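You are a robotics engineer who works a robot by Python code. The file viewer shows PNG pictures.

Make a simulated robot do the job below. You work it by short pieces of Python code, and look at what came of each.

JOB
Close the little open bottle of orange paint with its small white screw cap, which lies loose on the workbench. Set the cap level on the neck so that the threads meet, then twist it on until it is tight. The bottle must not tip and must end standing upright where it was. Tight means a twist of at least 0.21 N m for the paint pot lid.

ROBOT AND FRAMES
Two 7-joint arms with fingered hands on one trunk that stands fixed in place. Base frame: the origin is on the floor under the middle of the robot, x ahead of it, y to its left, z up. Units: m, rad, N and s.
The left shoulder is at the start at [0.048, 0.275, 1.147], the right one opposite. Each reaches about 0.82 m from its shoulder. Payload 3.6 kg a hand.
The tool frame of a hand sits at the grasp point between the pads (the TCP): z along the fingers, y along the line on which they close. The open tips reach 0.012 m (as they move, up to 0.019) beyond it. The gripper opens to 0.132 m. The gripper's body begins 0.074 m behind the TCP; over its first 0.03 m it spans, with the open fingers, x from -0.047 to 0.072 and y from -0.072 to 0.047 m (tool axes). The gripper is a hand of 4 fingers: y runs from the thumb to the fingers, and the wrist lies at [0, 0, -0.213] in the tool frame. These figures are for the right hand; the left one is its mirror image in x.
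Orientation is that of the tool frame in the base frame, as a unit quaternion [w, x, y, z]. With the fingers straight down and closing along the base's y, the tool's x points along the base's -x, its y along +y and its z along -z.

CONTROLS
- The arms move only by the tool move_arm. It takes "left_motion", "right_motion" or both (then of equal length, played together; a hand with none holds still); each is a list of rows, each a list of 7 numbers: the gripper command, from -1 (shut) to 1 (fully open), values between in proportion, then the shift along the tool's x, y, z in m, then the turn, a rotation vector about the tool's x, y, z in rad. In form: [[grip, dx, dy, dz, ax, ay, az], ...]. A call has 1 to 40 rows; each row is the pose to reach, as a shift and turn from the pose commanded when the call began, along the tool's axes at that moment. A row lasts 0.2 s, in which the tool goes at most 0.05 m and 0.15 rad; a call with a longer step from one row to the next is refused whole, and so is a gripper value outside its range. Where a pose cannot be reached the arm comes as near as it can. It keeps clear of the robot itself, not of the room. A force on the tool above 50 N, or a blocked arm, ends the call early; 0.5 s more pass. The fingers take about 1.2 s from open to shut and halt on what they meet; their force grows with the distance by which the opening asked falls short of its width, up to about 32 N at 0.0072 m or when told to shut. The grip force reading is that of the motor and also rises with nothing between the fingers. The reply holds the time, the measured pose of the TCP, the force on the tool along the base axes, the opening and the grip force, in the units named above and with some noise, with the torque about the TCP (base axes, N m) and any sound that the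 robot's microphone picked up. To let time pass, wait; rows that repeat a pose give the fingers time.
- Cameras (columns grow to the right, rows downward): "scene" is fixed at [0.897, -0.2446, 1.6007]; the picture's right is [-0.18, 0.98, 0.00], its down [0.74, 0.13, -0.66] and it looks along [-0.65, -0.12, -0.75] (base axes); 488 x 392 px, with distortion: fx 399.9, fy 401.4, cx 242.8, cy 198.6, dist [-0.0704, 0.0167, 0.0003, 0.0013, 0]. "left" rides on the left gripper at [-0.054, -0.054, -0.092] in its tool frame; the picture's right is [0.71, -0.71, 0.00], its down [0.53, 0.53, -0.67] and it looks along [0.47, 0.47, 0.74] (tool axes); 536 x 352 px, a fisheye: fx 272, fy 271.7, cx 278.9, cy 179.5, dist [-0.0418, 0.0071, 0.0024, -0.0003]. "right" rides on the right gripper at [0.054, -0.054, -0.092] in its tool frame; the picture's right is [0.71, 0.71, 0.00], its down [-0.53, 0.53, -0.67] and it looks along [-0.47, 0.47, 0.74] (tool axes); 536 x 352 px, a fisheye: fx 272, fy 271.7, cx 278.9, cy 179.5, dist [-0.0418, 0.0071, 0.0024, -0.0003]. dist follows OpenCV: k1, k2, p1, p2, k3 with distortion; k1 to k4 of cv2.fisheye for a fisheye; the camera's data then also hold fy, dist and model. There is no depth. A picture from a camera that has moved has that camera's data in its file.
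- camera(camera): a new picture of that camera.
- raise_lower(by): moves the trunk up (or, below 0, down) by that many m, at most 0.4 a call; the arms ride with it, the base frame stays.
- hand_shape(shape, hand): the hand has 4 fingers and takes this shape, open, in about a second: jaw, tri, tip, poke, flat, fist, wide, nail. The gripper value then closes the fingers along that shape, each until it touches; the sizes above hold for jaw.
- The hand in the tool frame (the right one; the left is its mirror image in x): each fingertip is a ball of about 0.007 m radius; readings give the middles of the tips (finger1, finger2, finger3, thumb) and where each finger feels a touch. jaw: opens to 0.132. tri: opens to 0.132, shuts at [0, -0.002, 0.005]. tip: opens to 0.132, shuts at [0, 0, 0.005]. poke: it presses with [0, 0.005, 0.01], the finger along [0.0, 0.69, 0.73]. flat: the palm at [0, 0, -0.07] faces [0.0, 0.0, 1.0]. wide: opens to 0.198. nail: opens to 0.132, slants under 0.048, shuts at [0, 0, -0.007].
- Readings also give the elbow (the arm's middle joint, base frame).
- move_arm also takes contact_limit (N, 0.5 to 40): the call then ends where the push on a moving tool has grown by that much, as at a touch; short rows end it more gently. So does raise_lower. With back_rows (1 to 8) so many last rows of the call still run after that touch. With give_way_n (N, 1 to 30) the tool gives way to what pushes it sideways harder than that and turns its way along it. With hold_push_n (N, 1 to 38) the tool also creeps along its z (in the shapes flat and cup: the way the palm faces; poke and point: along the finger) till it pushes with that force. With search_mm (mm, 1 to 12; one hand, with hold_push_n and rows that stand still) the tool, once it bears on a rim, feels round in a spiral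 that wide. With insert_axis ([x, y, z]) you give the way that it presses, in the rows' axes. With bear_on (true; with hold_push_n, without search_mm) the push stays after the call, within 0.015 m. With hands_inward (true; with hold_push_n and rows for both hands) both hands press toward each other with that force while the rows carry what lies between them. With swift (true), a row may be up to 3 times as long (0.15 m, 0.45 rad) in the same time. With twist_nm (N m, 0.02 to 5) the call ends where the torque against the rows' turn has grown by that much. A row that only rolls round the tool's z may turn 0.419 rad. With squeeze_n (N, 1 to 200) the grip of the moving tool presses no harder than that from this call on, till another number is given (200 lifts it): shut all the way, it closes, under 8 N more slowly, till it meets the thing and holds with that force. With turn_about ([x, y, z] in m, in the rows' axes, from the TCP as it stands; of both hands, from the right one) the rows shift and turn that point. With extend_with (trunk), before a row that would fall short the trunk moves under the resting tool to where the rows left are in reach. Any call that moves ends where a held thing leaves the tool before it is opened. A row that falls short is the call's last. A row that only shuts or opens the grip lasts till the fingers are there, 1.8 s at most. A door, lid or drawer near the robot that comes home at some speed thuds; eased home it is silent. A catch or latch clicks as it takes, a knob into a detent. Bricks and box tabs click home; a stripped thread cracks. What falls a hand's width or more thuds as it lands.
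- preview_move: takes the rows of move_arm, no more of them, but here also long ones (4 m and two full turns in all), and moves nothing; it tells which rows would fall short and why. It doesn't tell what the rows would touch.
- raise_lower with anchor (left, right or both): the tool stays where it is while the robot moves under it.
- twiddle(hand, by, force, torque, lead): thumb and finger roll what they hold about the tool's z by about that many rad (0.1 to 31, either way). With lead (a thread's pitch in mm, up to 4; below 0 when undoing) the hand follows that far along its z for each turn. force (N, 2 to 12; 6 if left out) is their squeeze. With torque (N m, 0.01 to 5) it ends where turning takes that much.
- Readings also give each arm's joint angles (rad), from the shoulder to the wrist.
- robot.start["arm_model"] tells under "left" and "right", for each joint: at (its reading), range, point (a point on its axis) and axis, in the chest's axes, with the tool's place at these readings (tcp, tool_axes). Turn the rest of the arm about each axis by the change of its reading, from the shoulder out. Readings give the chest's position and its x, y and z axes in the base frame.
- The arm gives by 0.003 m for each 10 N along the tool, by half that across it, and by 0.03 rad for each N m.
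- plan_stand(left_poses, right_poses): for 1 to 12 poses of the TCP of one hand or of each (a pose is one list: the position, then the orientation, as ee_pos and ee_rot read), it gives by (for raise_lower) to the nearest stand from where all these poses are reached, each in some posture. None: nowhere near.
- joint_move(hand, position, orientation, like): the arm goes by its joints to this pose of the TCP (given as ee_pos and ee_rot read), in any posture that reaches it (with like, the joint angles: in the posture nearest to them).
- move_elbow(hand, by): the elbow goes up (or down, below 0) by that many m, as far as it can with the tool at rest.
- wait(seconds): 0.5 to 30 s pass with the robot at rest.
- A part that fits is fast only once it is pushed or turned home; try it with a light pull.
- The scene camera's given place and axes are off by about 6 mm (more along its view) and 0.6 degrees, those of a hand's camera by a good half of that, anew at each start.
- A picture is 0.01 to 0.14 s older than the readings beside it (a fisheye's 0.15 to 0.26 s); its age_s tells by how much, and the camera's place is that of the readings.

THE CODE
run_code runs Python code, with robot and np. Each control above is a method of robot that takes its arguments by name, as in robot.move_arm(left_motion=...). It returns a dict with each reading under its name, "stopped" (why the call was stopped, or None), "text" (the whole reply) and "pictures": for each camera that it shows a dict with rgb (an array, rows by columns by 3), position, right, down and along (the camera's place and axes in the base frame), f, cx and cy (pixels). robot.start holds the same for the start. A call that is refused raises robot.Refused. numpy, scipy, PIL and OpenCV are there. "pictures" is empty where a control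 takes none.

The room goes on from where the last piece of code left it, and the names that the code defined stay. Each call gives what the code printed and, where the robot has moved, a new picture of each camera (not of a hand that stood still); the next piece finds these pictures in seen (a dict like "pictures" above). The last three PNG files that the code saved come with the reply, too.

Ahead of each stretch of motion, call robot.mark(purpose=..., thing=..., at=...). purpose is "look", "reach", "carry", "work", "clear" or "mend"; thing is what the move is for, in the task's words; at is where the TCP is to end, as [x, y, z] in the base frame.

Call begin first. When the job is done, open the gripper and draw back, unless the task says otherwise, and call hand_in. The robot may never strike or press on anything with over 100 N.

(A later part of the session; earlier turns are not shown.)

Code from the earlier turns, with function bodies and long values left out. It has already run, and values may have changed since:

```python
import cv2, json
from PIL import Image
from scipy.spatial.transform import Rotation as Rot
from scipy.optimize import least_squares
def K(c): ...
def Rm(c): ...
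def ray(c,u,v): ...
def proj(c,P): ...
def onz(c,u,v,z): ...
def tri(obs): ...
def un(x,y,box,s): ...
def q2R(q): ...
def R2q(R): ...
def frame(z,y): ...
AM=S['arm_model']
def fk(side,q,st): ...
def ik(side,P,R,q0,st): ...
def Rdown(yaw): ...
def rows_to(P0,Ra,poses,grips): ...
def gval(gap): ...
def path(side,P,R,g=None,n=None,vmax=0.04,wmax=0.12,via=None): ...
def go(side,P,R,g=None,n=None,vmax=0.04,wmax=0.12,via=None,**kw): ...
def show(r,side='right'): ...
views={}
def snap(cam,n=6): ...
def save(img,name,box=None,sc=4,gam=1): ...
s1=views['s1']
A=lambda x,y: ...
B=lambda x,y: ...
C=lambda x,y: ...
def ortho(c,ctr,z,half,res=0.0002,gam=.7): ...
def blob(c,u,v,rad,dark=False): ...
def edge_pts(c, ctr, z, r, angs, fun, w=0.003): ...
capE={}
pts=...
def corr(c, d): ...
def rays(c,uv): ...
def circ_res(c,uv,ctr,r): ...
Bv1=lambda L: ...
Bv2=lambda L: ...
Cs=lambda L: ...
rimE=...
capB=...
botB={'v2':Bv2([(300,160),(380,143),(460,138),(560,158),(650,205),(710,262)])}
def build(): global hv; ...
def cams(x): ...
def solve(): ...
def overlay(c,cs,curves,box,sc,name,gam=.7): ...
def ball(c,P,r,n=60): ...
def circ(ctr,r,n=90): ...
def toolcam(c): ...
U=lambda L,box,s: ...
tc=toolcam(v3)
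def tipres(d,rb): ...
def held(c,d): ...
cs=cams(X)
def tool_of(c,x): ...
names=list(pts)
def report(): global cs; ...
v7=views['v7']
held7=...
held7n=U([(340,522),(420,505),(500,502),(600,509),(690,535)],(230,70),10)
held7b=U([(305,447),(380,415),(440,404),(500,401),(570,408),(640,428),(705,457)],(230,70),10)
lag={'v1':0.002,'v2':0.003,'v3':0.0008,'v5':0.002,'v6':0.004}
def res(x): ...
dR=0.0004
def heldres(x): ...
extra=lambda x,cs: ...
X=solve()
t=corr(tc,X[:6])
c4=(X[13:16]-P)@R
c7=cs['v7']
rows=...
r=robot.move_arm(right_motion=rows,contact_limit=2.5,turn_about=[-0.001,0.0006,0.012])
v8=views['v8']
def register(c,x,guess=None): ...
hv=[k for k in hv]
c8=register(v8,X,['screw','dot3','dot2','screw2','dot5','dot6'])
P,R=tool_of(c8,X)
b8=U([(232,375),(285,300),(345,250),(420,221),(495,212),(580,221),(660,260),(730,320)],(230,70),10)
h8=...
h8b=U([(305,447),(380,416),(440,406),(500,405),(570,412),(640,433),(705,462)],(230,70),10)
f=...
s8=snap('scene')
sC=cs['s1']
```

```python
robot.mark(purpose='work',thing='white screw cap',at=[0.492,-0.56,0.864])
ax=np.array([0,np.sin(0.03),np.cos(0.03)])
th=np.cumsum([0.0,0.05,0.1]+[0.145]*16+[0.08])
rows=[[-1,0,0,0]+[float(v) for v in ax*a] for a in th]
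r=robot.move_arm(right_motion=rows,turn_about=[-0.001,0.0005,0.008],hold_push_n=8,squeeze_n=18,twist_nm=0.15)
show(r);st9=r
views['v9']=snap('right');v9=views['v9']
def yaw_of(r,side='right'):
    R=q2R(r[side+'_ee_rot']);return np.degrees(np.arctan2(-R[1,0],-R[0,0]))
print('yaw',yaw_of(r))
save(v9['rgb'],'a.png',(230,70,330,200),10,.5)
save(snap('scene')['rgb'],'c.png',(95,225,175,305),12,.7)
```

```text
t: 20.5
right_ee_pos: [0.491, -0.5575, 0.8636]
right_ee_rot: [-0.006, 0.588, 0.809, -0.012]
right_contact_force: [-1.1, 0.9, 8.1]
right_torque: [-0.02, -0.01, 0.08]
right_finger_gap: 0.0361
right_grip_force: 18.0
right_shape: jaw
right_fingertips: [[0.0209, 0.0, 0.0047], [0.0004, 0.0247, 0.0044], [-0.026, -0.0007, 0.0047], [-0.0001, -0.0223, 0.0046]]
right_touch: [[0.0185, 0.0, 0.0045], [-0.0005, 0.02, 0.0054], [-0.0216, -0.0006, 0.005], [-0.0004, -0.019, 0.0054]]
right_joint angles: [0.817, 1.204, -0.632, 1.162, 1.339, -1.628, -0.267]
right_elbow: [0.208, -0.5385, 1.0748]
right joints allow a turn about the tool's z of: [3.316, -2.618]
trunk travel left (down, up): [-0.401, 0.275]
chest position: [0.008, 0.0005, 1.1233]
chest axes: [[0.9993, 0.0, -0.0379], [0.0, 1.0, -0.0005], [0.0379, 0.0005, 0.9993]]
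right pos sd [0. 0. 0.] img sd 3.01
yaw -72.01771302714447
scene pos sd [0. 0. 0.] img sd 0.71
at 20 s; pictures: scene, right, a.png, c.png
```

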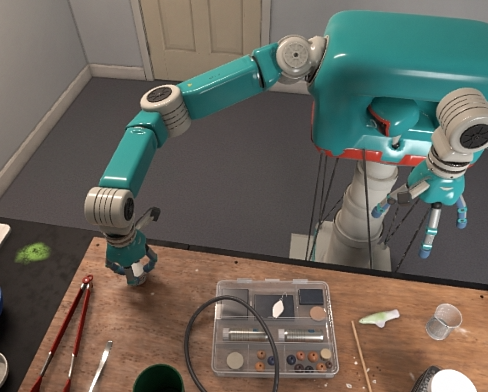

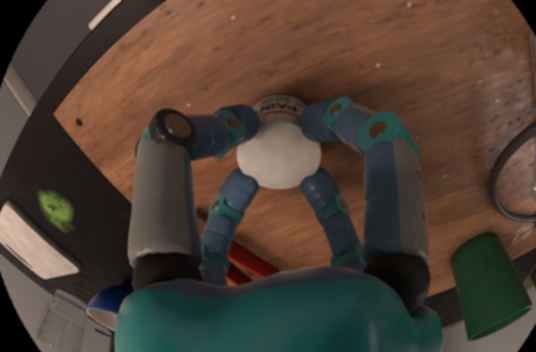

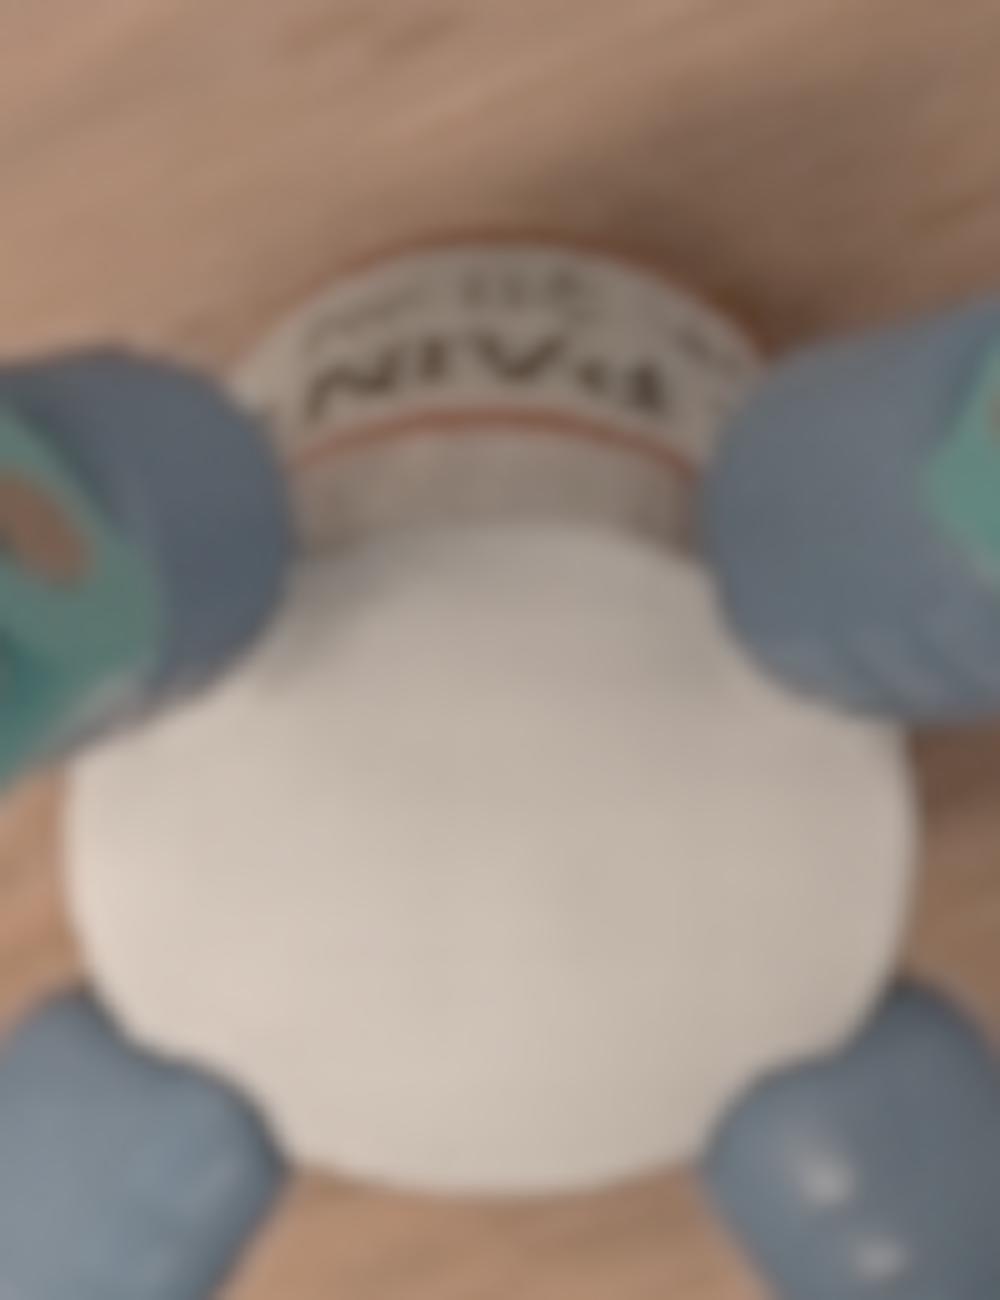

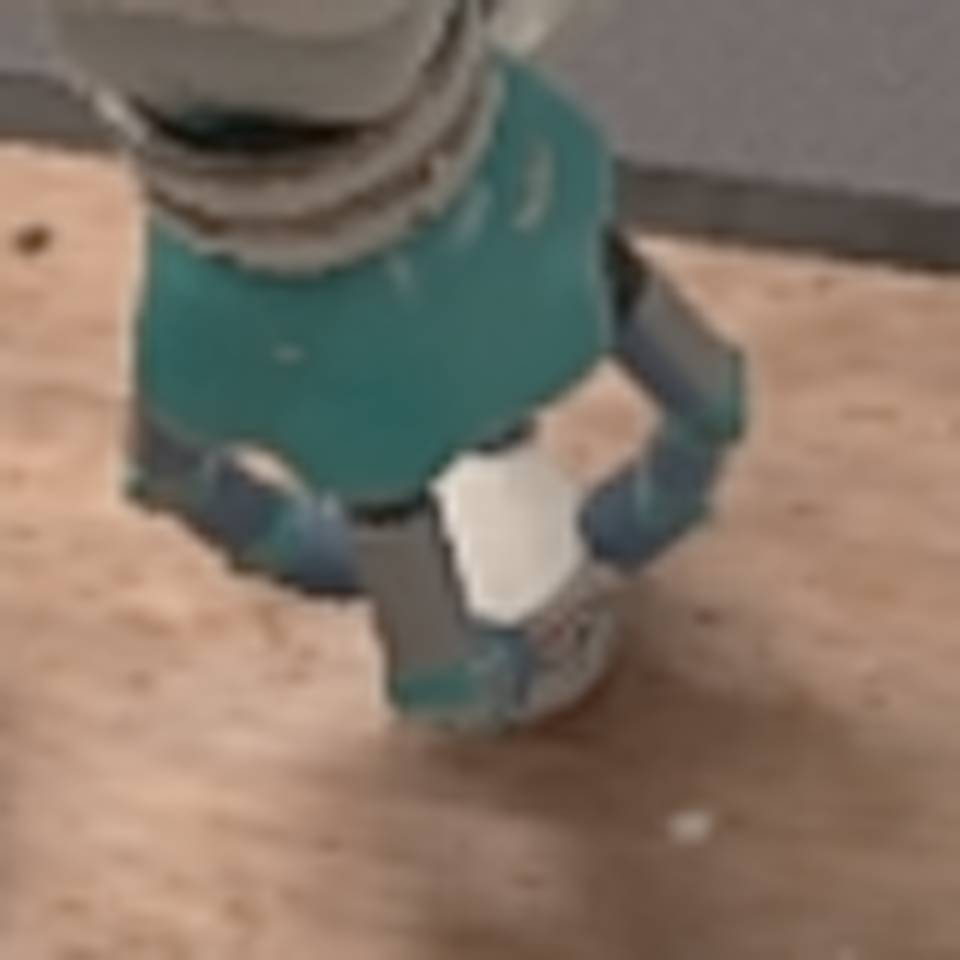

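```python
def unwrap(c,ctr,r=0.017,z0=0.8201,H=0.042):
    az=np.radians(np.arange(0,-360,-0.33));zz=z0+np.arange(H,-0.002,-0.0003)
    A_,Z=np.meshgrid(az,zz);P=np.c_[ctr[0]+r*np.cos(A_.ravel()),ctr[1]+r*np.sin(A_.ravel()),Z.ravel()]
    uv=proj(c,P).reshape(*A_.shape,2).astype(np.float32)
    im=cv2.remap(c['rgb'].astype(np.float32),uv[...,0],uv[...,1],cv2.INTER_CUBIC)
    d=c['position'][:2]-ctr[:2];vis=(np.cos(A_)*d[0]+np.sin(A_)*d[1])>r*1.3
    im[~vis]=0;im=np.ascontiguousarray((255*(np.clip(im,0,255)/255)**.6).astype(np.uint8))
    for a in range(0,360,30): cv2.line(im,(int(a/.33),0),(int(a/.33),8),(0,255,0),1);cv2.putText(im,str(-a),(int(a/.33)+2,18),0,.4,(0,255,0))
    return im
s9=snap('scene');sc9=dict(sC);sc9['rgb']=s9['rgb'];c9=corr(v9,X[:6])
P,R=tool_of(c9,X);ctr9=P+R@[-0.0015,0.0007,0.008];print(ctr9)
b9=U([(240,365),(300,300),(390,250),(450,234),(510,230),(580,236),(660,265),(740,320)],(230,70),10)
f=least_squares(lambda p:circ_res(c9,b9,[p[0],p[1],X[12]],X[20]+dR),X[17:19],x_scale=.001);print('base now',f.x.round(4),f.fun.round(1));B9=f.x
Image.fromarray(np.vstack([unwrap(cs['v1'],X[17:19]),unwrap(cs['v2'],X[17:19]),unwrap(sC,X[17:19]),unwrap(cs['v7'],X[17:19]),unwrap(c8,np.array([0.4927,-0.5598])),unwrap(c9,B9),unwrap(sc9,B9)])).save('a.png')
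save(v9['rgb'],'b.png',None,2.5,.7)
```

```text
scene pos sd [0. 0. 0.] img sd 0.71
[ 0.49206627 -0.55889585  0.85475688]
base now [ 0.4922 -0.5586] [-0.9 -0.1  0.3  0.4  0.4  0.1 -0.1 -0.9]
at 20 s; pictures: a.png, b.png
```

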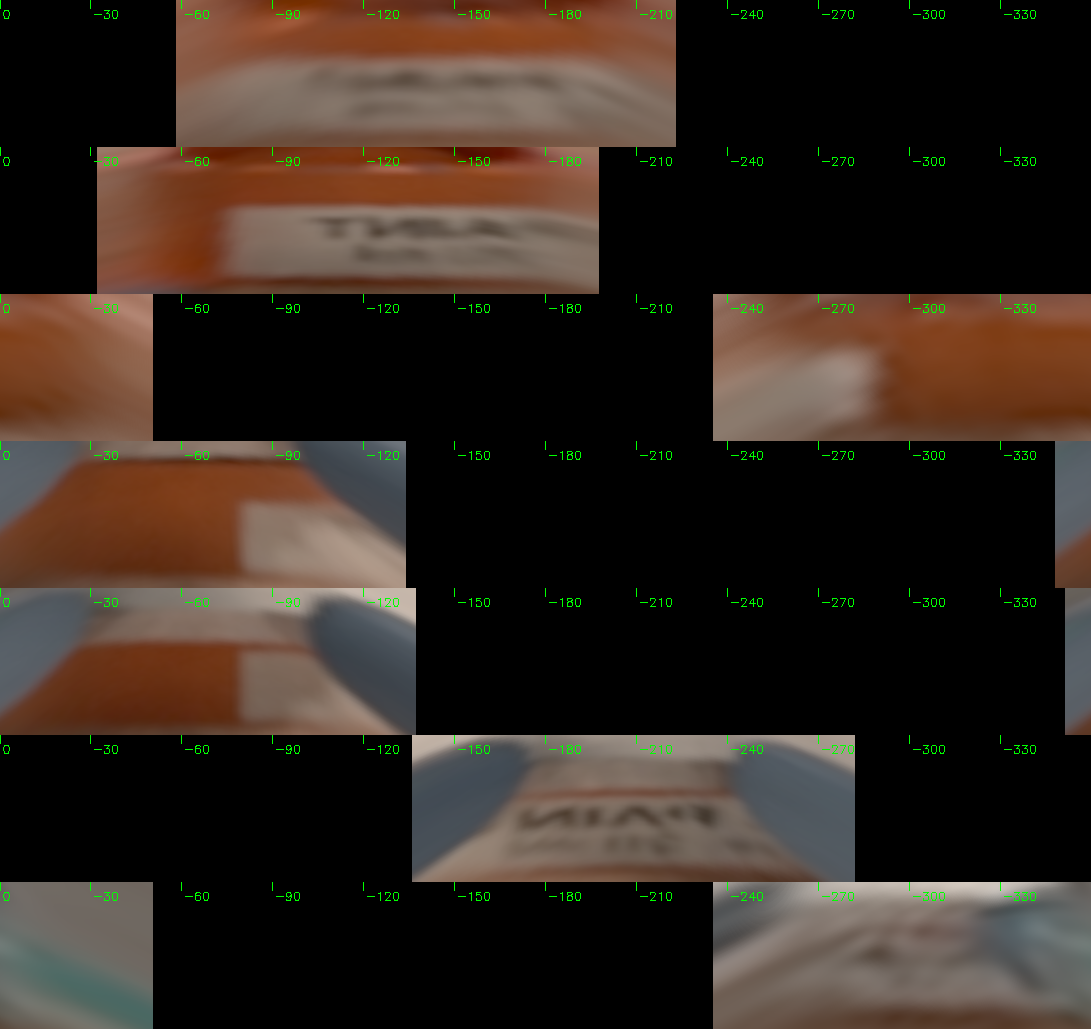

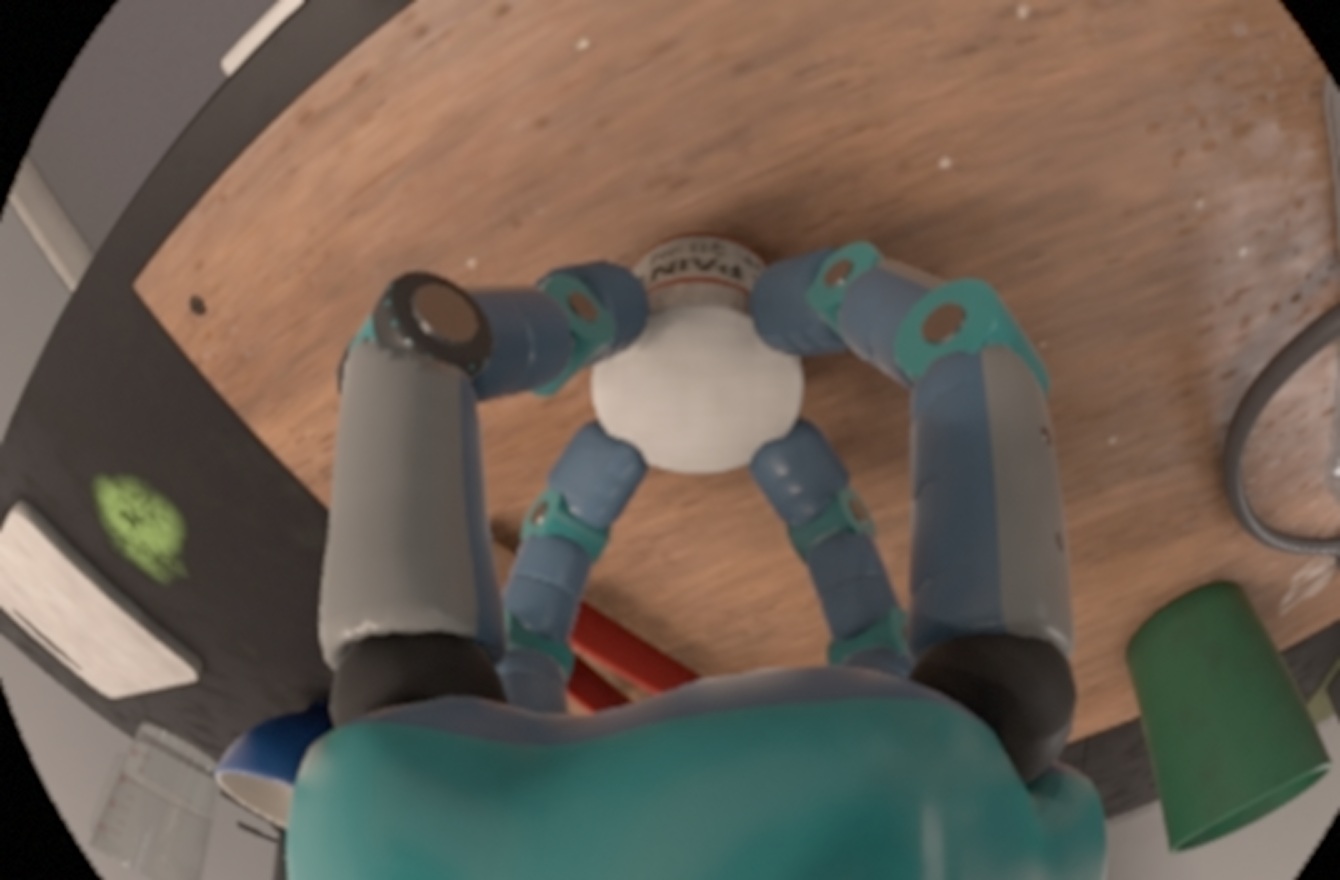

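```python
robot.mark(purpose='work',thing='white screw cap',at=[0.492,-0.559,0.862])
th=np.cumsum([0.0,0.0,0.0,0.05,0.1]+[0.12]*7+[0.06])
rows=[[-1,0,0,0]+[float(v) for v in ax*a] for a in th]
r=robot.move_arm(right_motion=rows,turn_about=[-0.0015,0.0007,0.008],hold_push_n=24,squeeze_n=32,twist_nm=0.24)
show(r);st10=r
v10=snap('right');print('yaw',yaw_of(r))
c10=corr(v10,X[:6]);P,R=tool_of(c10,X);ctr10=P+R@[-0.0015,0.0007,0.008];print(ctr10)
save(v10['rgb'],'a.png',(230,70,330,200),10,.5)
s10=snap('scene');sc10=dict(sC);sc10['rgb']=s10['rgb']
Image.fromarray(np.vstack([unwrap(c9,B9),unwrap(sc9,B9),unwrap(c10,ctr10[:2]),unwrap(sc10,ctr10[:2])])).save('b.png')
save(s10['rgb'],'c.png',(95,225,175,305),12,.7)
```

```text
t: 23.4
right_ee_pos: [0.4934, -0.5567, 0.8585]
right_ee_rot: [-0.01, 0.915, 0.404, -0.003]
right_contact_force: [-0.8, 1.7, 22.4]
right_torque: [-0.07, 0.09, 0.03]
right_finger_gap: 0.0371
right_grip_force: 31.9
right_shape: jaw
right_fingertips: [[0.021, 0.0002, 0.003], [-0.0004, 0.0234, 0.0045], [-0.0254, 0.0005, 0.0033], [-0.0001, -0.0223, 0.0046]]
right_touch: [[0.0185, 0.0, 0.0037], [-0.0008, 0.0198, 0.0024], [-0.0232, -0.0001, 0.0039], [-0.0008, -0.0193, 0.0033]]
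right_joint angles: [0.782, 1.159, -0.534, 1.126, 1.292, -1.651, 0.744]
right_elbow: [0.2085, -0.5396, 1.0604]
right joints allow a turn about the tool's z of: [2.269, -3.665]
trunk travel left (down, up): [-0.401, 0.275]
chest position: [0.0064, 0.001, 1.1243]
chest axes: [[0.9993, -0.0001, -0.0369], [0.0, 1.0, -0.0017], [0.0369, 0.0017, 0.9993]]
right pos sd [0. 0. 0.] img sd 2.76
yaw -132.3557371774499
[ 0.49350946 -0.55887295  0.85061043]
scene pos sd [0. 0. 0.] img sd 0.71
at 23 s; pictures: scene, right, a.png, b.png, c.png
```

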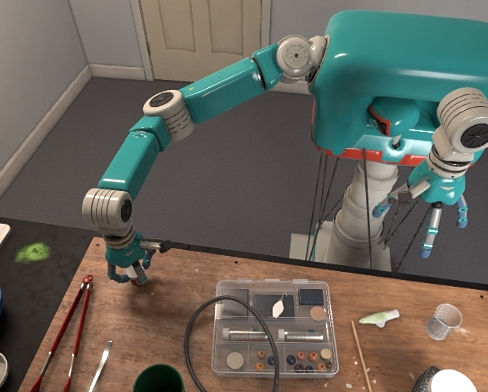

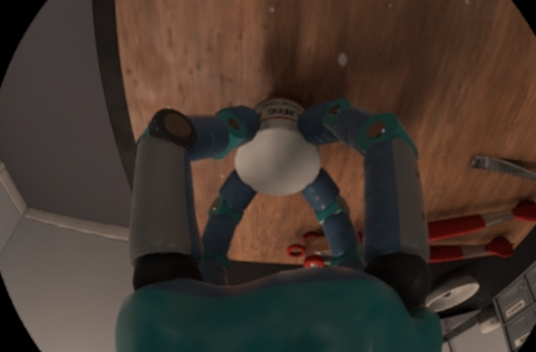

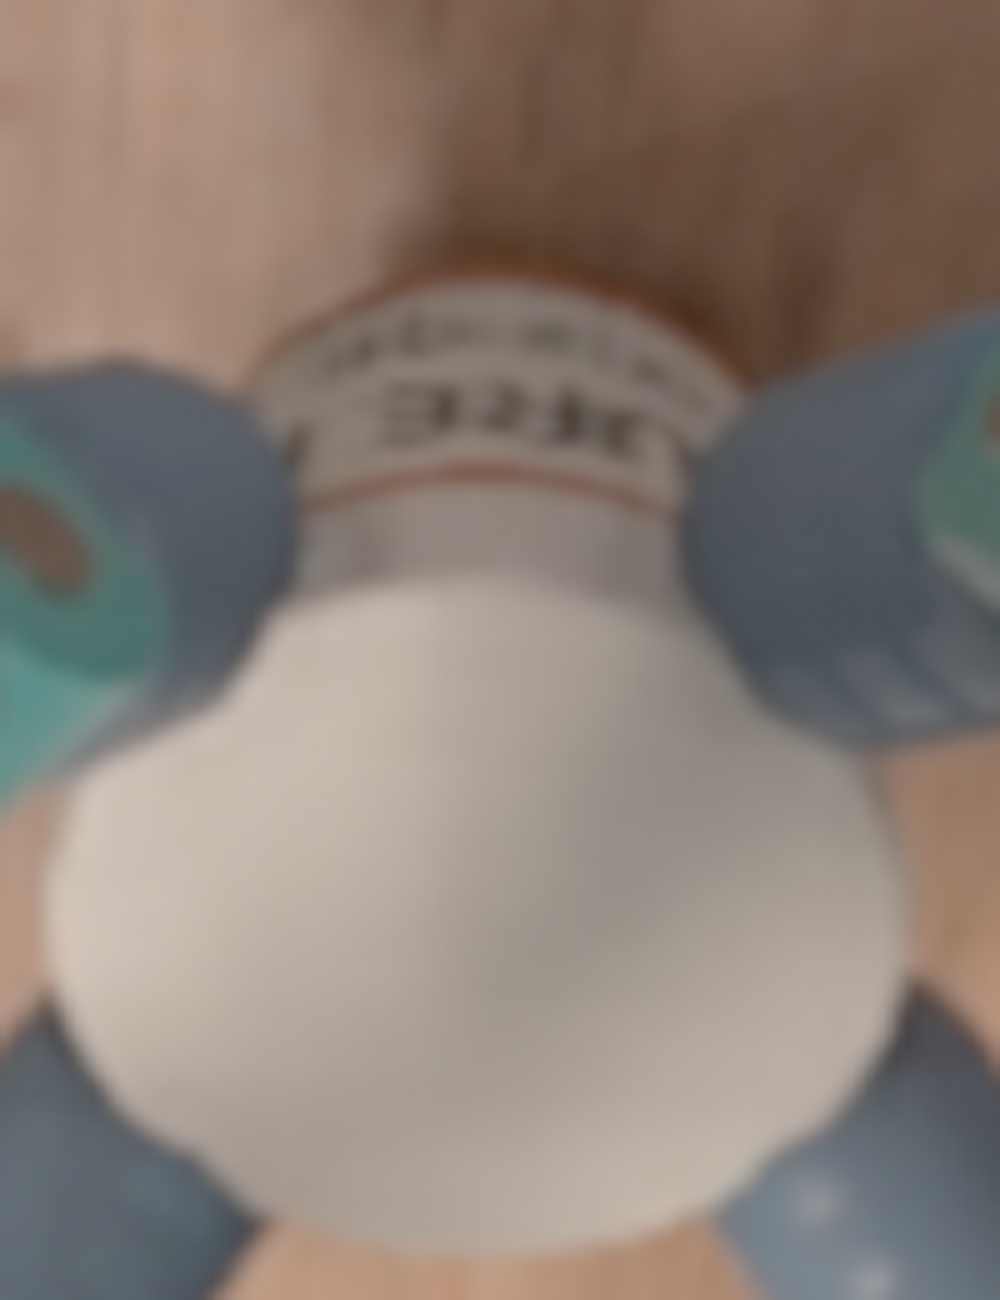

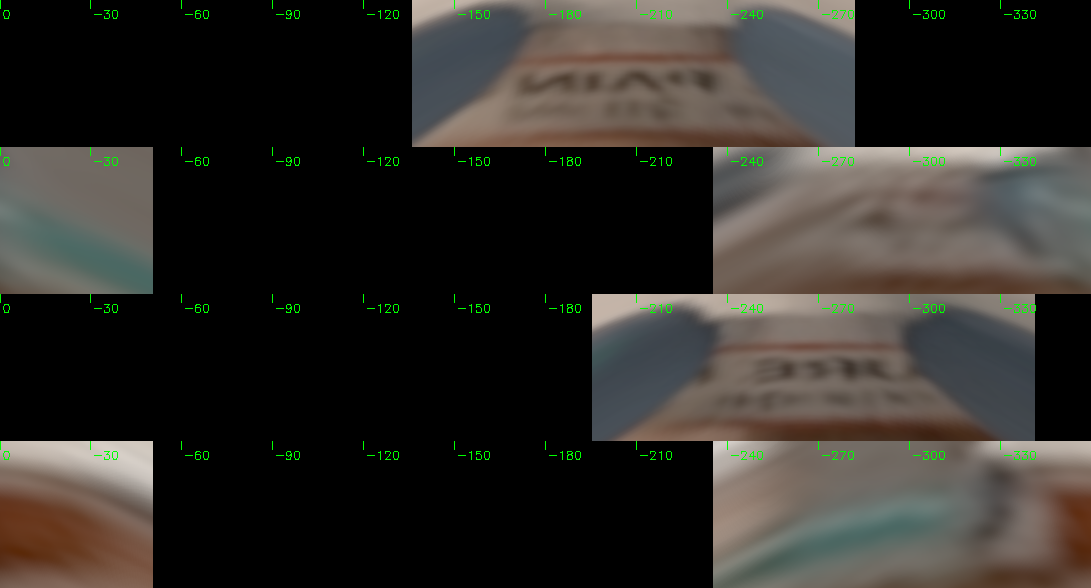

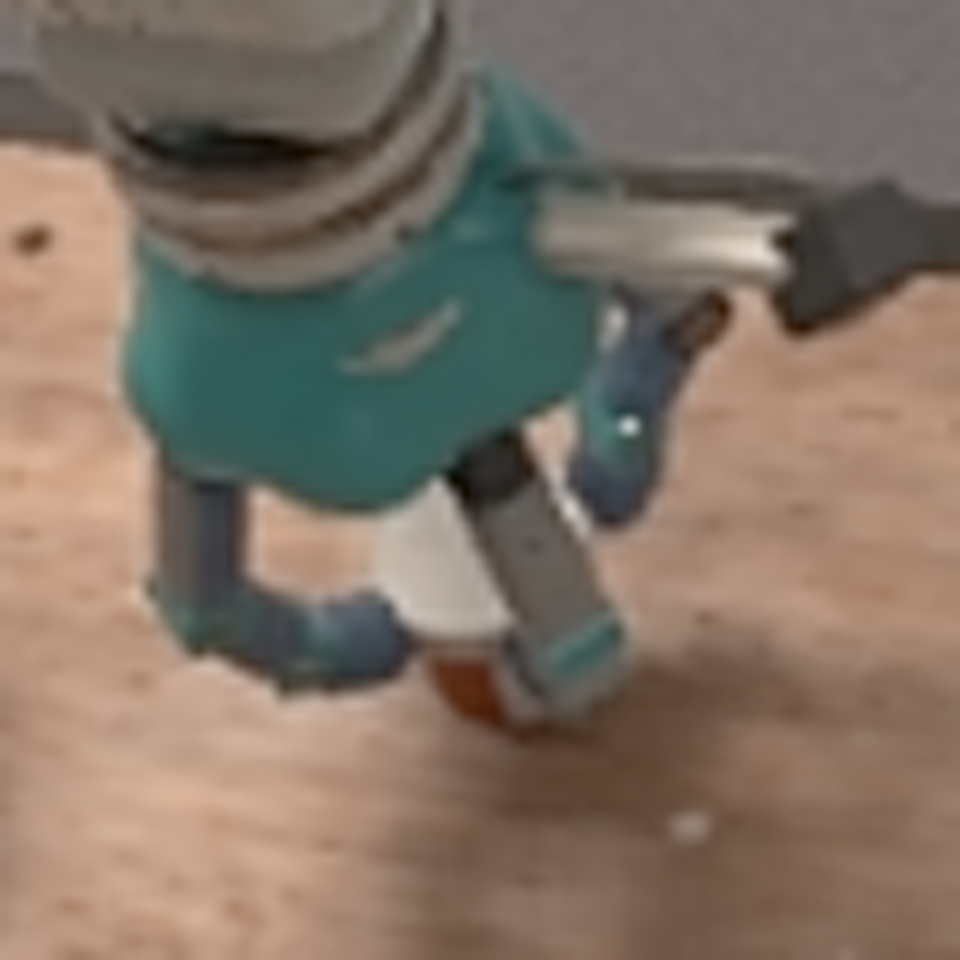

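```python
def capfit(pts_top,pts_bot):
    t=corr(tc,X[:6])
    f=least_squares(lambda p:np.r_[circ_res(t,pts_top,p,X[16]+.0003),circ_res(t,pts_bot,p+[0,0,X[15]-X[12]],X[16]+.0003)],[0,0,0.003],x_scale=.001);return f.x,f.fun
print(capfit(U([(45,900),(60,1000),(115,1105),(330,1238),(480,1255),(640,1232),(850,1090),(898,990),(906,900),(400,582),(490,575),(600,588)],(230,70),10),U([(320,512),(400,492),(490,484),(570,493),(650,517)],(230,70),10)))
robot.mark(purpose='work',thing='white screw cap',at=[0.493,-0.558,0.858])
th=np.cumsum([0.05,0.1]+[0.14]*13+[0.1,0.06])
rows=[[-1,0,0,0]+[float(v) for v in ax*a] for a in th]
r=robot.move_arm(right_motion=rows,turn_about=[-0.0018,0.0003,0.004],hold_push_n=17,twist_nm=0.10)
show(r);st11=r
v11=snap('right');print('yaw',yaw_of(r))
c11=corr(v11,X[:6]);P,R=tool_of(c11,X);ctr11=P+R@[-0.0015,0.0007,0.008];print(ctr11)
save(v11['rgb'],'a.png',(230,70,330,210),9,.5)
s11=snap('scene');sc11=dict(sC);sc11['rgb']=s11['rgb']
Image.fromarray(np.vstack([unwrap(c10,ctr10[:2]),unwrap(sc10,ctr10[:2]),unwrap(c11,ctr11[:2]),unwrap(sc11,ctr11[:2])])).save('b.png')
save(s11['rgb'],'c.png',(95,225,175,305),12,.7)
```

```text
(array([-2.88856730e-03,  1.35938657e-03,  2.22539897e-05]), array([-0.05915163, -0.25070639,  0.16727566,  0.25528716, -0.05821953,
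        0.11436853,  0.08330901, -0.11029913, -0.25062469,  0.00386413,
        0.20088324,  0.31488659, -0.20281787, -0.12749367,  0.11444957,
        0.06983341, -0.08978887]))
t: 27.9
right_ee_pos: [0.4925, -0.5616, 0.857]
right_ee_rot: [-0.013, 0.798, -0.602, 0.012]
right_contact_force: [0.3, -2.2, 17.4]
right_torque: [0.05, 0.12, 0.04]
right_finger_gap: 0.0369
right_grip_force: 31.8
right_shape: jaw
right_fingertips: [[0.0206, 0.0004, 0.0026], [0.0008, 0.0233, 0.0034], [-0.0254, 0.0005, 0.0033], [-0.0001, -0.0223, 0.0046]]
right_touch: [[0.0167, -0.0008, 0.0028], [-0.0004, 0.0198, 0.0033], [-0.022, 0.0002, 0.0036], [-0.0004, -0.0189, 0.0024]]
right_joint angles: [0.672, 1.08, -0.286, 1.183, 1.117, -1.716, 2.847]
right_elbow: [0.2014, -0.5333, 1.0324]
right joints allow a turn about the tool's z of: [0.175, -5.934]
trunk travel left (down, up): [-0.401, 0.275]
chest position: [0.0079, 0.0003, 1.1239]
chest axes: [[0.9993, 0.0, -0.0372], [0.0, 1.0, -0.0008], [0.0372, 0.0008, 0.9993]]
right pos sd [0. 0. 0.] img sd 2.31
yaw 105.93568725828021
[ 0.49379152 -0.56093529  0.84876583]
scene pos sd [0. 0. 0.] img sd 0.71
at 28 s; pictures: scene, right, a.png, b.png, c.png
```

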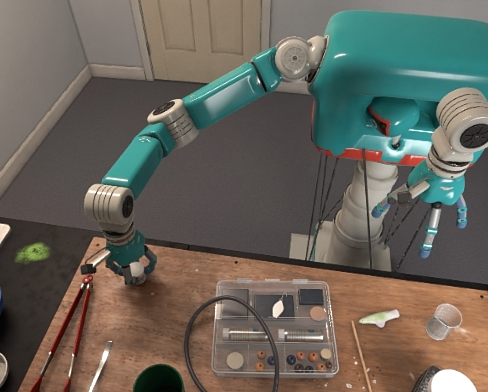

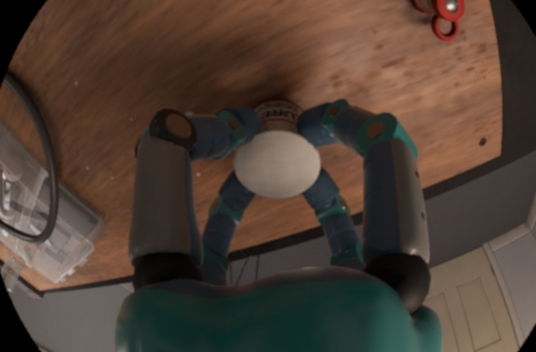

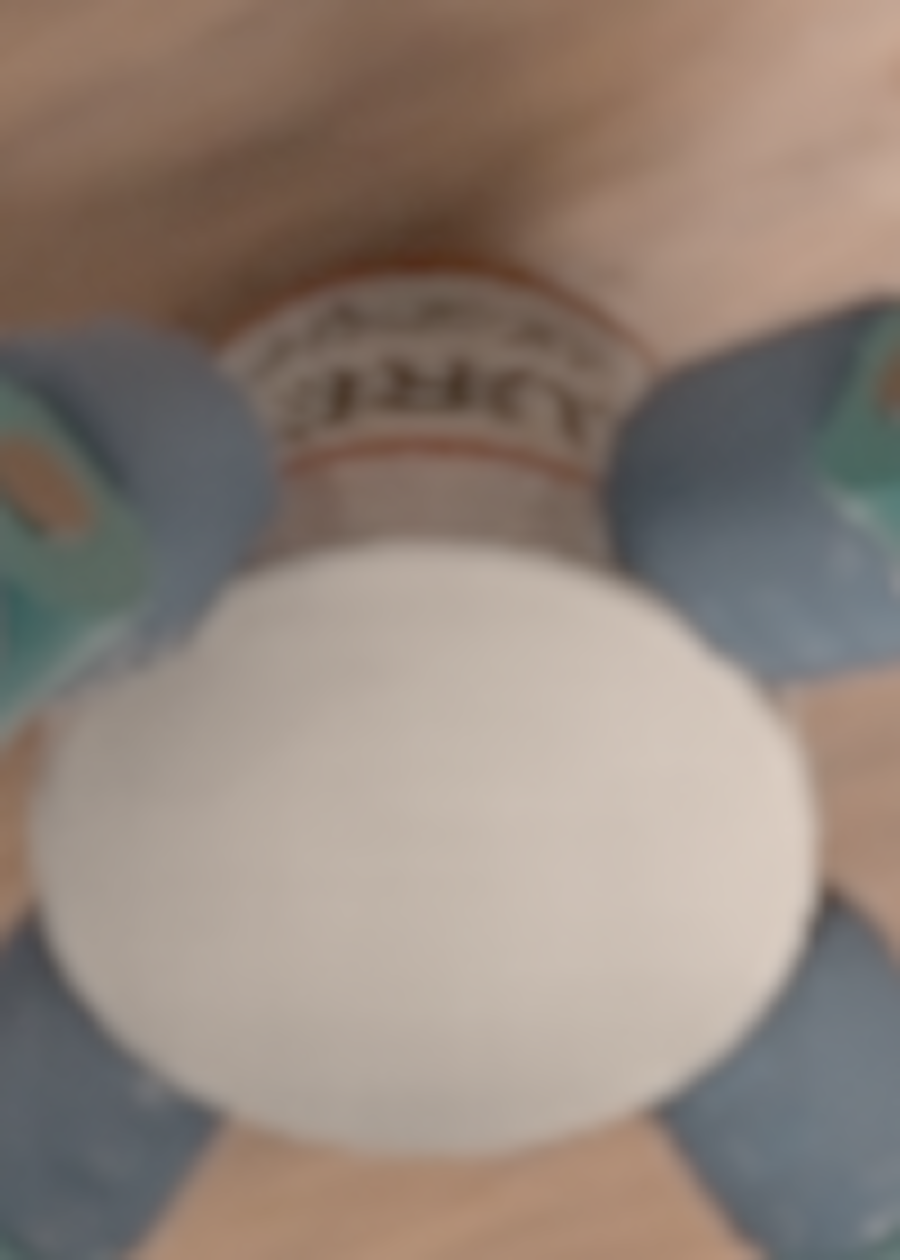

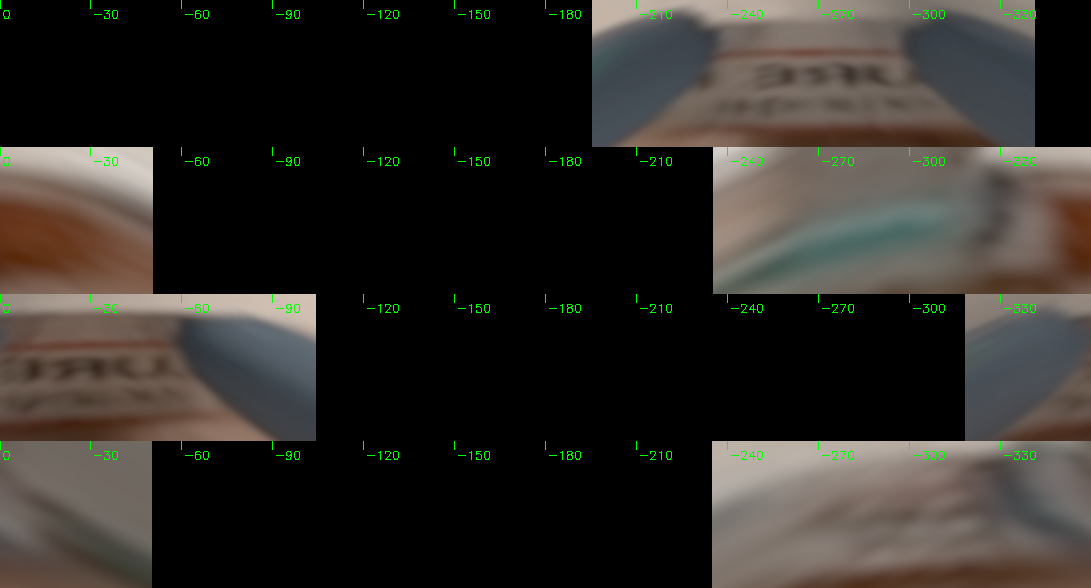

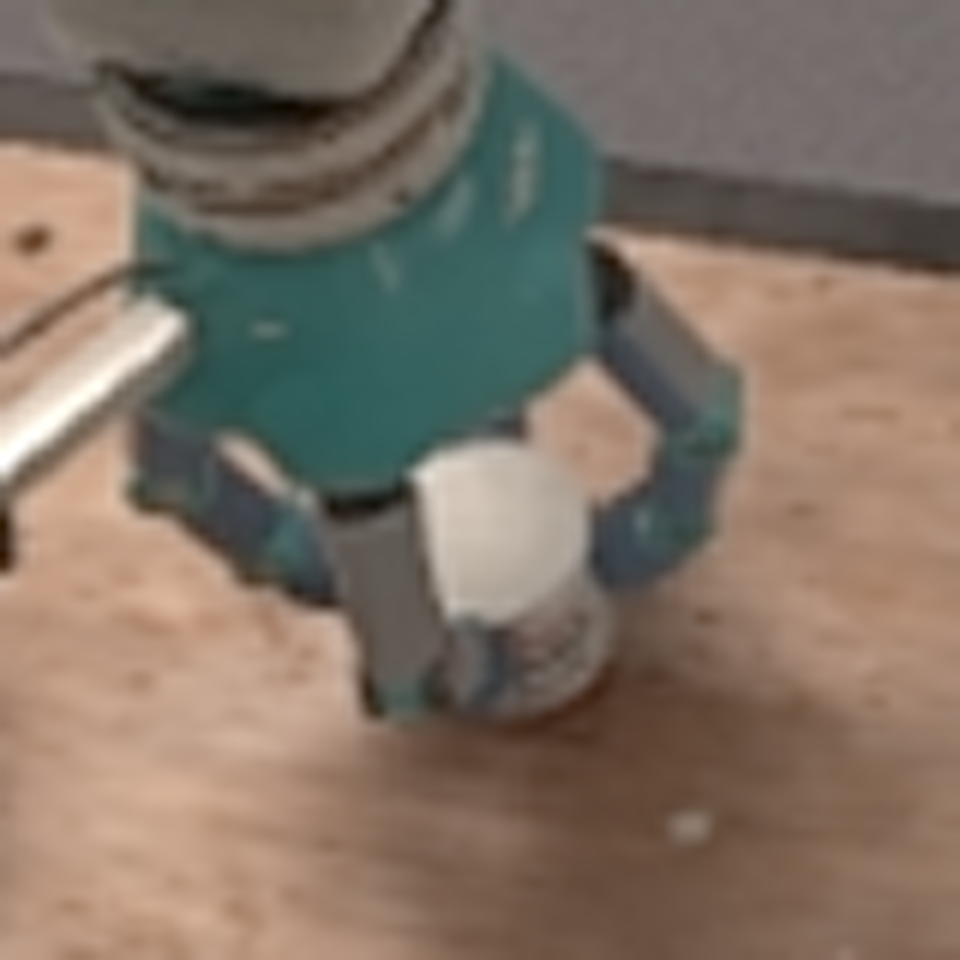

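```python
stn=st11
def Rup(yaw): return Rot.from_euler('z',yaw,degrees=True).as_matrix()
rgL=np.array(AM['left']['range'])
rng=np.random.default_rng(0)
for P in [[0.30,-0.05,1.10],[0.30,-0.10,1.13],[0.36,-0.05,1.14],[0.33,-0.10,1.15],[0.28,-0.1,1.08],[0.40,-0.05,1.15]]:
    P=np.array(P)
    xl,el=ik('left',P,Rup(0),np.array([0.6,0.1,-0.8,1.4,1.4,1.5,0.]),stn)
    xr,er=ik('right',P+[0,0,0.03],Rdown(0),np.array([1.8,0.6,-1.1,1.5,1.3,-1.7,0.]),stn)
    print(P,'L',xl.round(2),round(el,3),fk('left',xl,stn)[2][3].round(2),'R',xr.round(2),round(er,3),fk('right',xr,stn)[2][3].round(2))
    print('   ',robot.plan_stand(left_poses=[list(P)+R2q(Rup(0))],right_poses=[list(P+[0,0,.03])+R2q(Rdown(0))])['text'])
s=views['s1'];print(onz(sC,300/2.5,572/2.5,0.82),onz(sC,700/2.5,643/2.5,0.82),onz(sC,1100/2.5,698/2.5,0.82))
```

```text
[ 0.3  -0.05  1.1 ] L [ 0.84  0.04 -1.3   1.47  0.76  1.57  0.07] 0.0 [0.26 0.24 0.91] R [ 1.84  0.64 -0.92  1.93  2.03 -1.84  0.23] 0.0 [ 0.34 -0.32  1.25]
    by: 0.0
[ 0.3  -0.1   1.13] L [ 0.94 -0.1  -1.27  1.34  0.82  1.55  0.05] 0.0 [0.26 0.19 0.93] R [ 1.85  0.8  -0.87  1.97  2.13 -1.88  0.17] 0.0 [ 0.32 -0.37  1.27]
    by: -0.1
[ 0.36 -0.05  1.14] L [ 0.96  0.05 -1.19  1.37  0.87  1.55  0.18] 0.0 [0.29 0.23 0.94] R [ 1.87  0.6  -0.89  1.65  1.96 -1.97  0.02] 0.0 [ 0.34 -0.31  1.26]
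    by: -0.1
[ 0.33 -0.1   1.15] L [ 1.   -0.09 -1.22  1.29  0.86  1.54  0.11] 0.0 [0.28 0.18 0.95] R [ 1.86  0.78 -0.86  1.83  2.09 -1.96  0.07] 0.0 [ 0.32 -0.36  1.27]
    by: -0.1
[ 0.28 -0.1   1.08] L [ 0.85 -0.13 -1.35  1.25  0.75  1.65  0.06] 0.0 [0.24 0.18 0.91] R [ 1.78  0.8  -0.92  2.14  2.08 -1.78  0.26] 0.0 [ 0.33 -0.38  1.25]
    by: -0.1
[ 0.4  -0.05  1.15] L [ 1.03  0.04 -1.15  1.23  0.91  1.58  0.28] 0.0 [0.3  0.22 0.96] R [ 1.88  0.57 -0.91  1.47  1.89 -2.01 -0.14] 0.0 [ 0.34 -0.3   1.26]
    by: -0.1
[ 0.36518246 -0.65232986  0.82      ] [ 0.38327042 -0.2512807   0.82      ] [0.38580552 0.11237504 0.82      ]
at 28 s; pictures: scene
```

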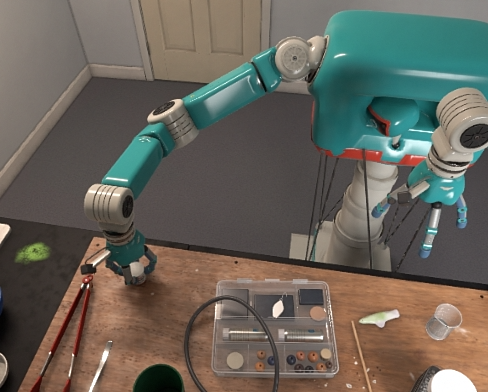

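```python
robot.mark(purpose='carry',thing='bottle of orange paint',at=[0.4925,-0.5616,0.865])
rows=[[-1]+[float(v) for v in -ax*d]+[0,0,0] for d in [0.003,0.006,0.009,0.011,0.012,0.012]]
r=robot.move_arm(right_motion=rows)
show(r);st12=r
v12=snap('right');print('yaw',yaw_of(r))
save(v12['rgb'],'a.png',(230,70,330,210),9,.5)
s12=snap('scene');save(s12['rgb'],'c.png',(95,225,175,305),12,.7)
```

```text
t: 29.2
right_ee_pos: [0.4924, -0.5617, 0.8578]
right_ee_rot: [-0.012, 0.797, -0.604, 0.008]
right_contact_force: [-0.3, -0.6, 1.0]
right_torque: [-0.02, 0.02, -0.02]
right_finger_gap: 0.0363
right_grip_force: 31.8
right_shape: jaw
right_fingertips: [[0.0206, 0.0004, 0.0026], [-0.0004, 0.023, 0.0043], [-0.0246, 0.0007, 0.0052], [-0.0001, -0.0223, 0.0046]]
right_touch: [[0.017, -0.0007, 0.0039], [-0.0008, 0.0191, 0.0033], [-0.022, 0.0002, 0.0051], [-0.001, -0.0194, 0.0028]]
right_joint angles: [0.672, 1.084, -0.283, 1.19, 1.121, -1.728, 2.855]
right_elbow: [0.1994, -0.5329, 1.0335]
right joints allow a turn about the tool's z of: [0.175, -5.934]
trunk travel left (down, up): [-0.401, 0.275]
chest position: [0.0076, 0.0003, 1.1237]
chest axes: [[0.9993, 0.0, -0.0386], [0.0, 1.0, 0.0], [0.0386, 0.0, 0.9993]]
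right pos sd [0. 0. 0.] img sd 5.32
yaw 105.68868982249046
scene pos sd [0. 0. 0.] img sd 0.71
at 29 s; pictures: scene, a.png, c.png
```

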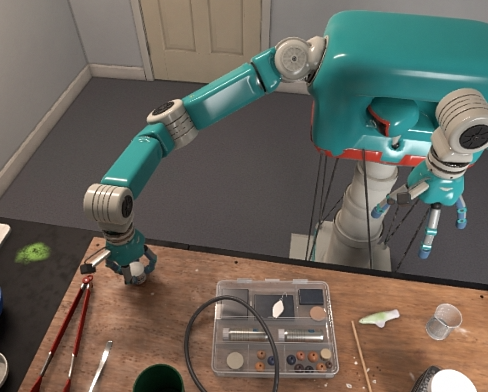

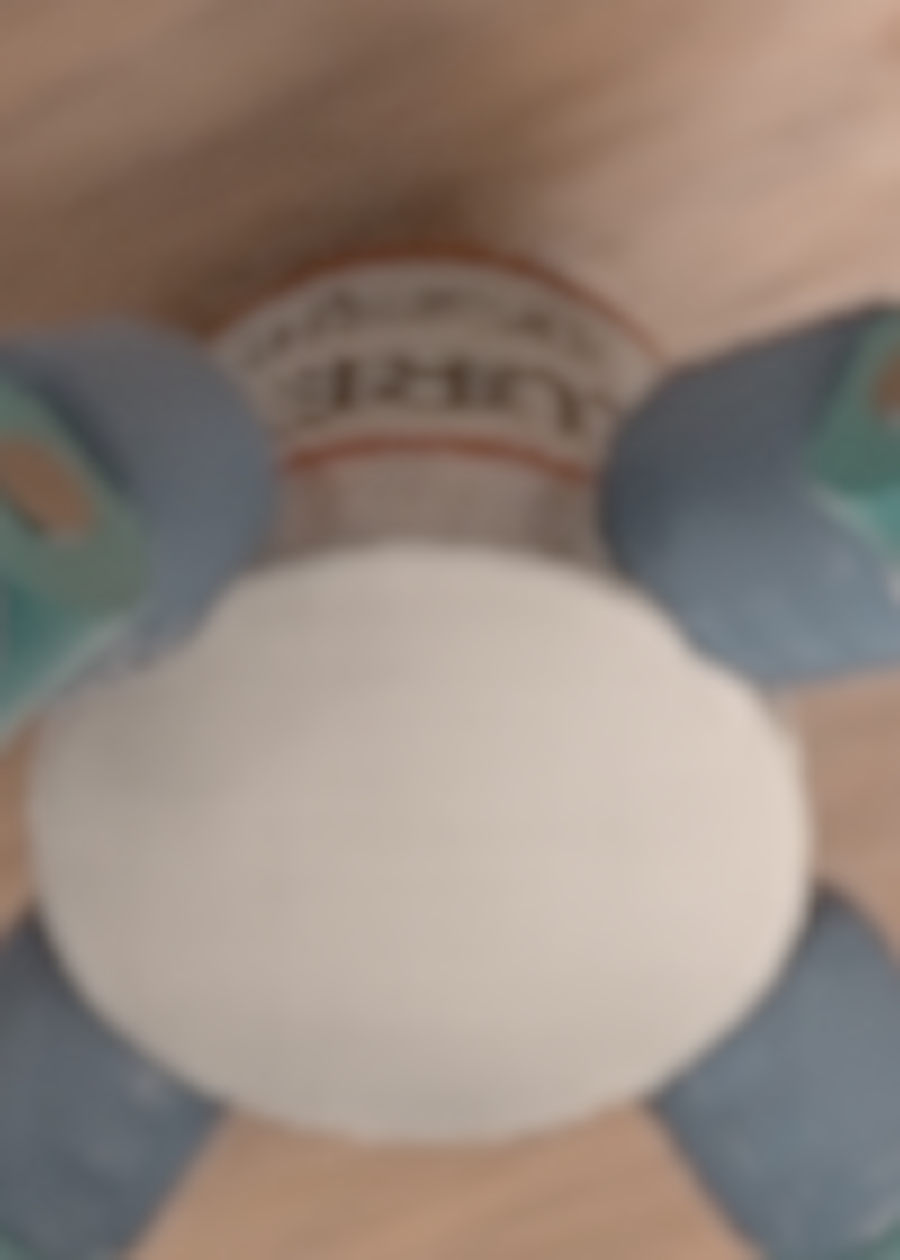

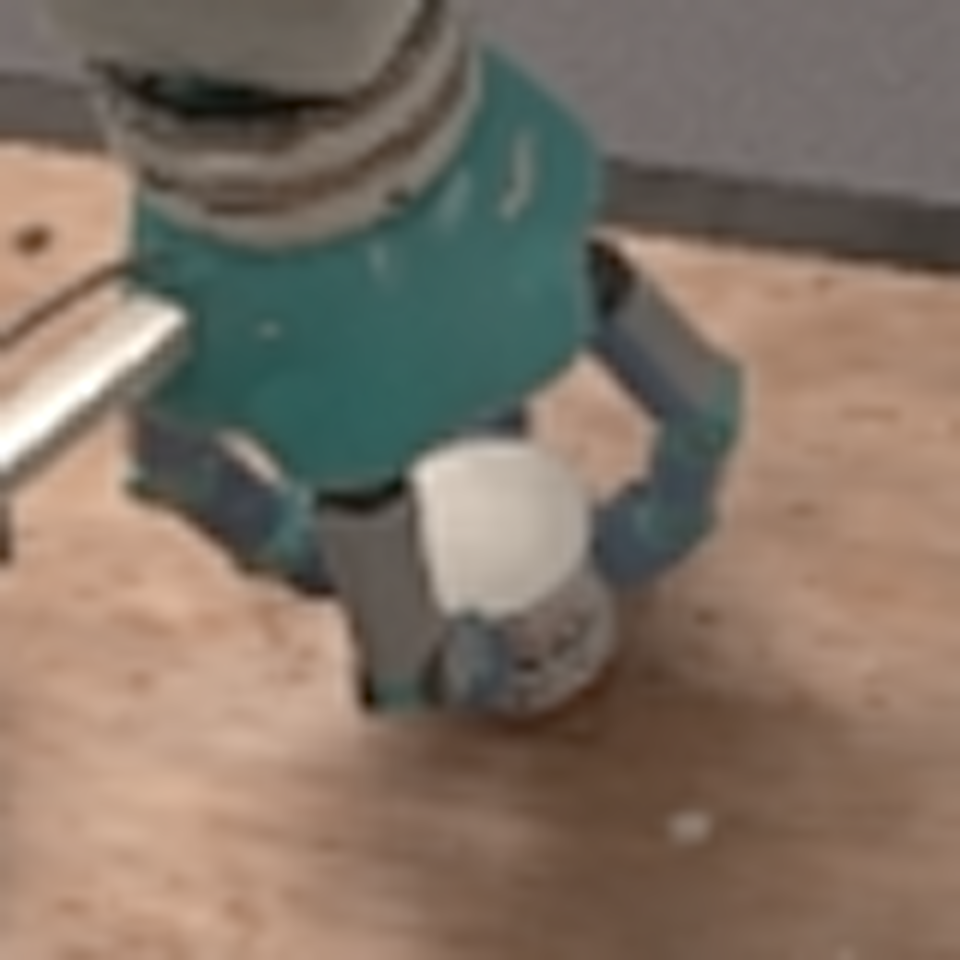

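```python
rows=[[-1]+[float(v) for v in -ax*d]+[0,0,0] for d in [0.003,0.006,0.008,0.008,0.008]]
r=robot.move_arm(right_motion=rows)
show(r);st13=r
v13=snap('right');print('yaw',yaw_of(r))
save(v13['rgb'],'a.png',(230,70,330,210),9,.5)
s13=snap('scene');save(s13['rgb'],'c.png',(95,225,175,305),12,.7)
```

```text
t: 30.3
right_ee_pos: [0.4916, -0.5616, 0.8676]
right_ee_rot: [-0.012, 0.797, -0.604, 0.009]
right_contact_force: [0.7, 0.2, 0.0]
right_mean force: [0.38, 0.01, -0.08]
right_torque: [0.01, 0.02, 0.01]
right_finger_gap: 0.0363
right_grip_force: 32.6
right_shape: jaw
right_fingertips: [[0.0206, 0.0004, 0.0026], [-0.0004, 0.023, 0.0043], [-0.0246, 0.0007, 0.0052], [-0.0001, -0.0223, 0.0046]]
right_touch: [[0.0174, 0.0002, 0.0026], [-0.0012, 0.0201, 0.0037], [-0.0221, -0.0003, 0.0042], [-0.0011, -0.0188, 0.0036]]
right_joint angles: [0.679, 1.093, -0.276, 1.203, 1.126, -1.745, 2.861]
right_elbow: [0.2031, -0.5332, 1.0383]
right joints allow a turn about the tool's z of: [0.175, -5.934]
trunk travel left (down, up): [-0.401, 0.275]
chest position: [0.0077, 0.0002, 1.1237]
chest axes: [[0.9993, 0.0, -0.0387], [0.0, 1.0, 0.0001], [0.0387, -0.0001, 0.9993]]
right pos sd [0. 0. 0.] img sd 2.2
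yaw 105.68738056782034
scene pos sd [0. 0. 0.] img sd 0.71
at 30 s; pictures: scene, right, a.png, c.png
```

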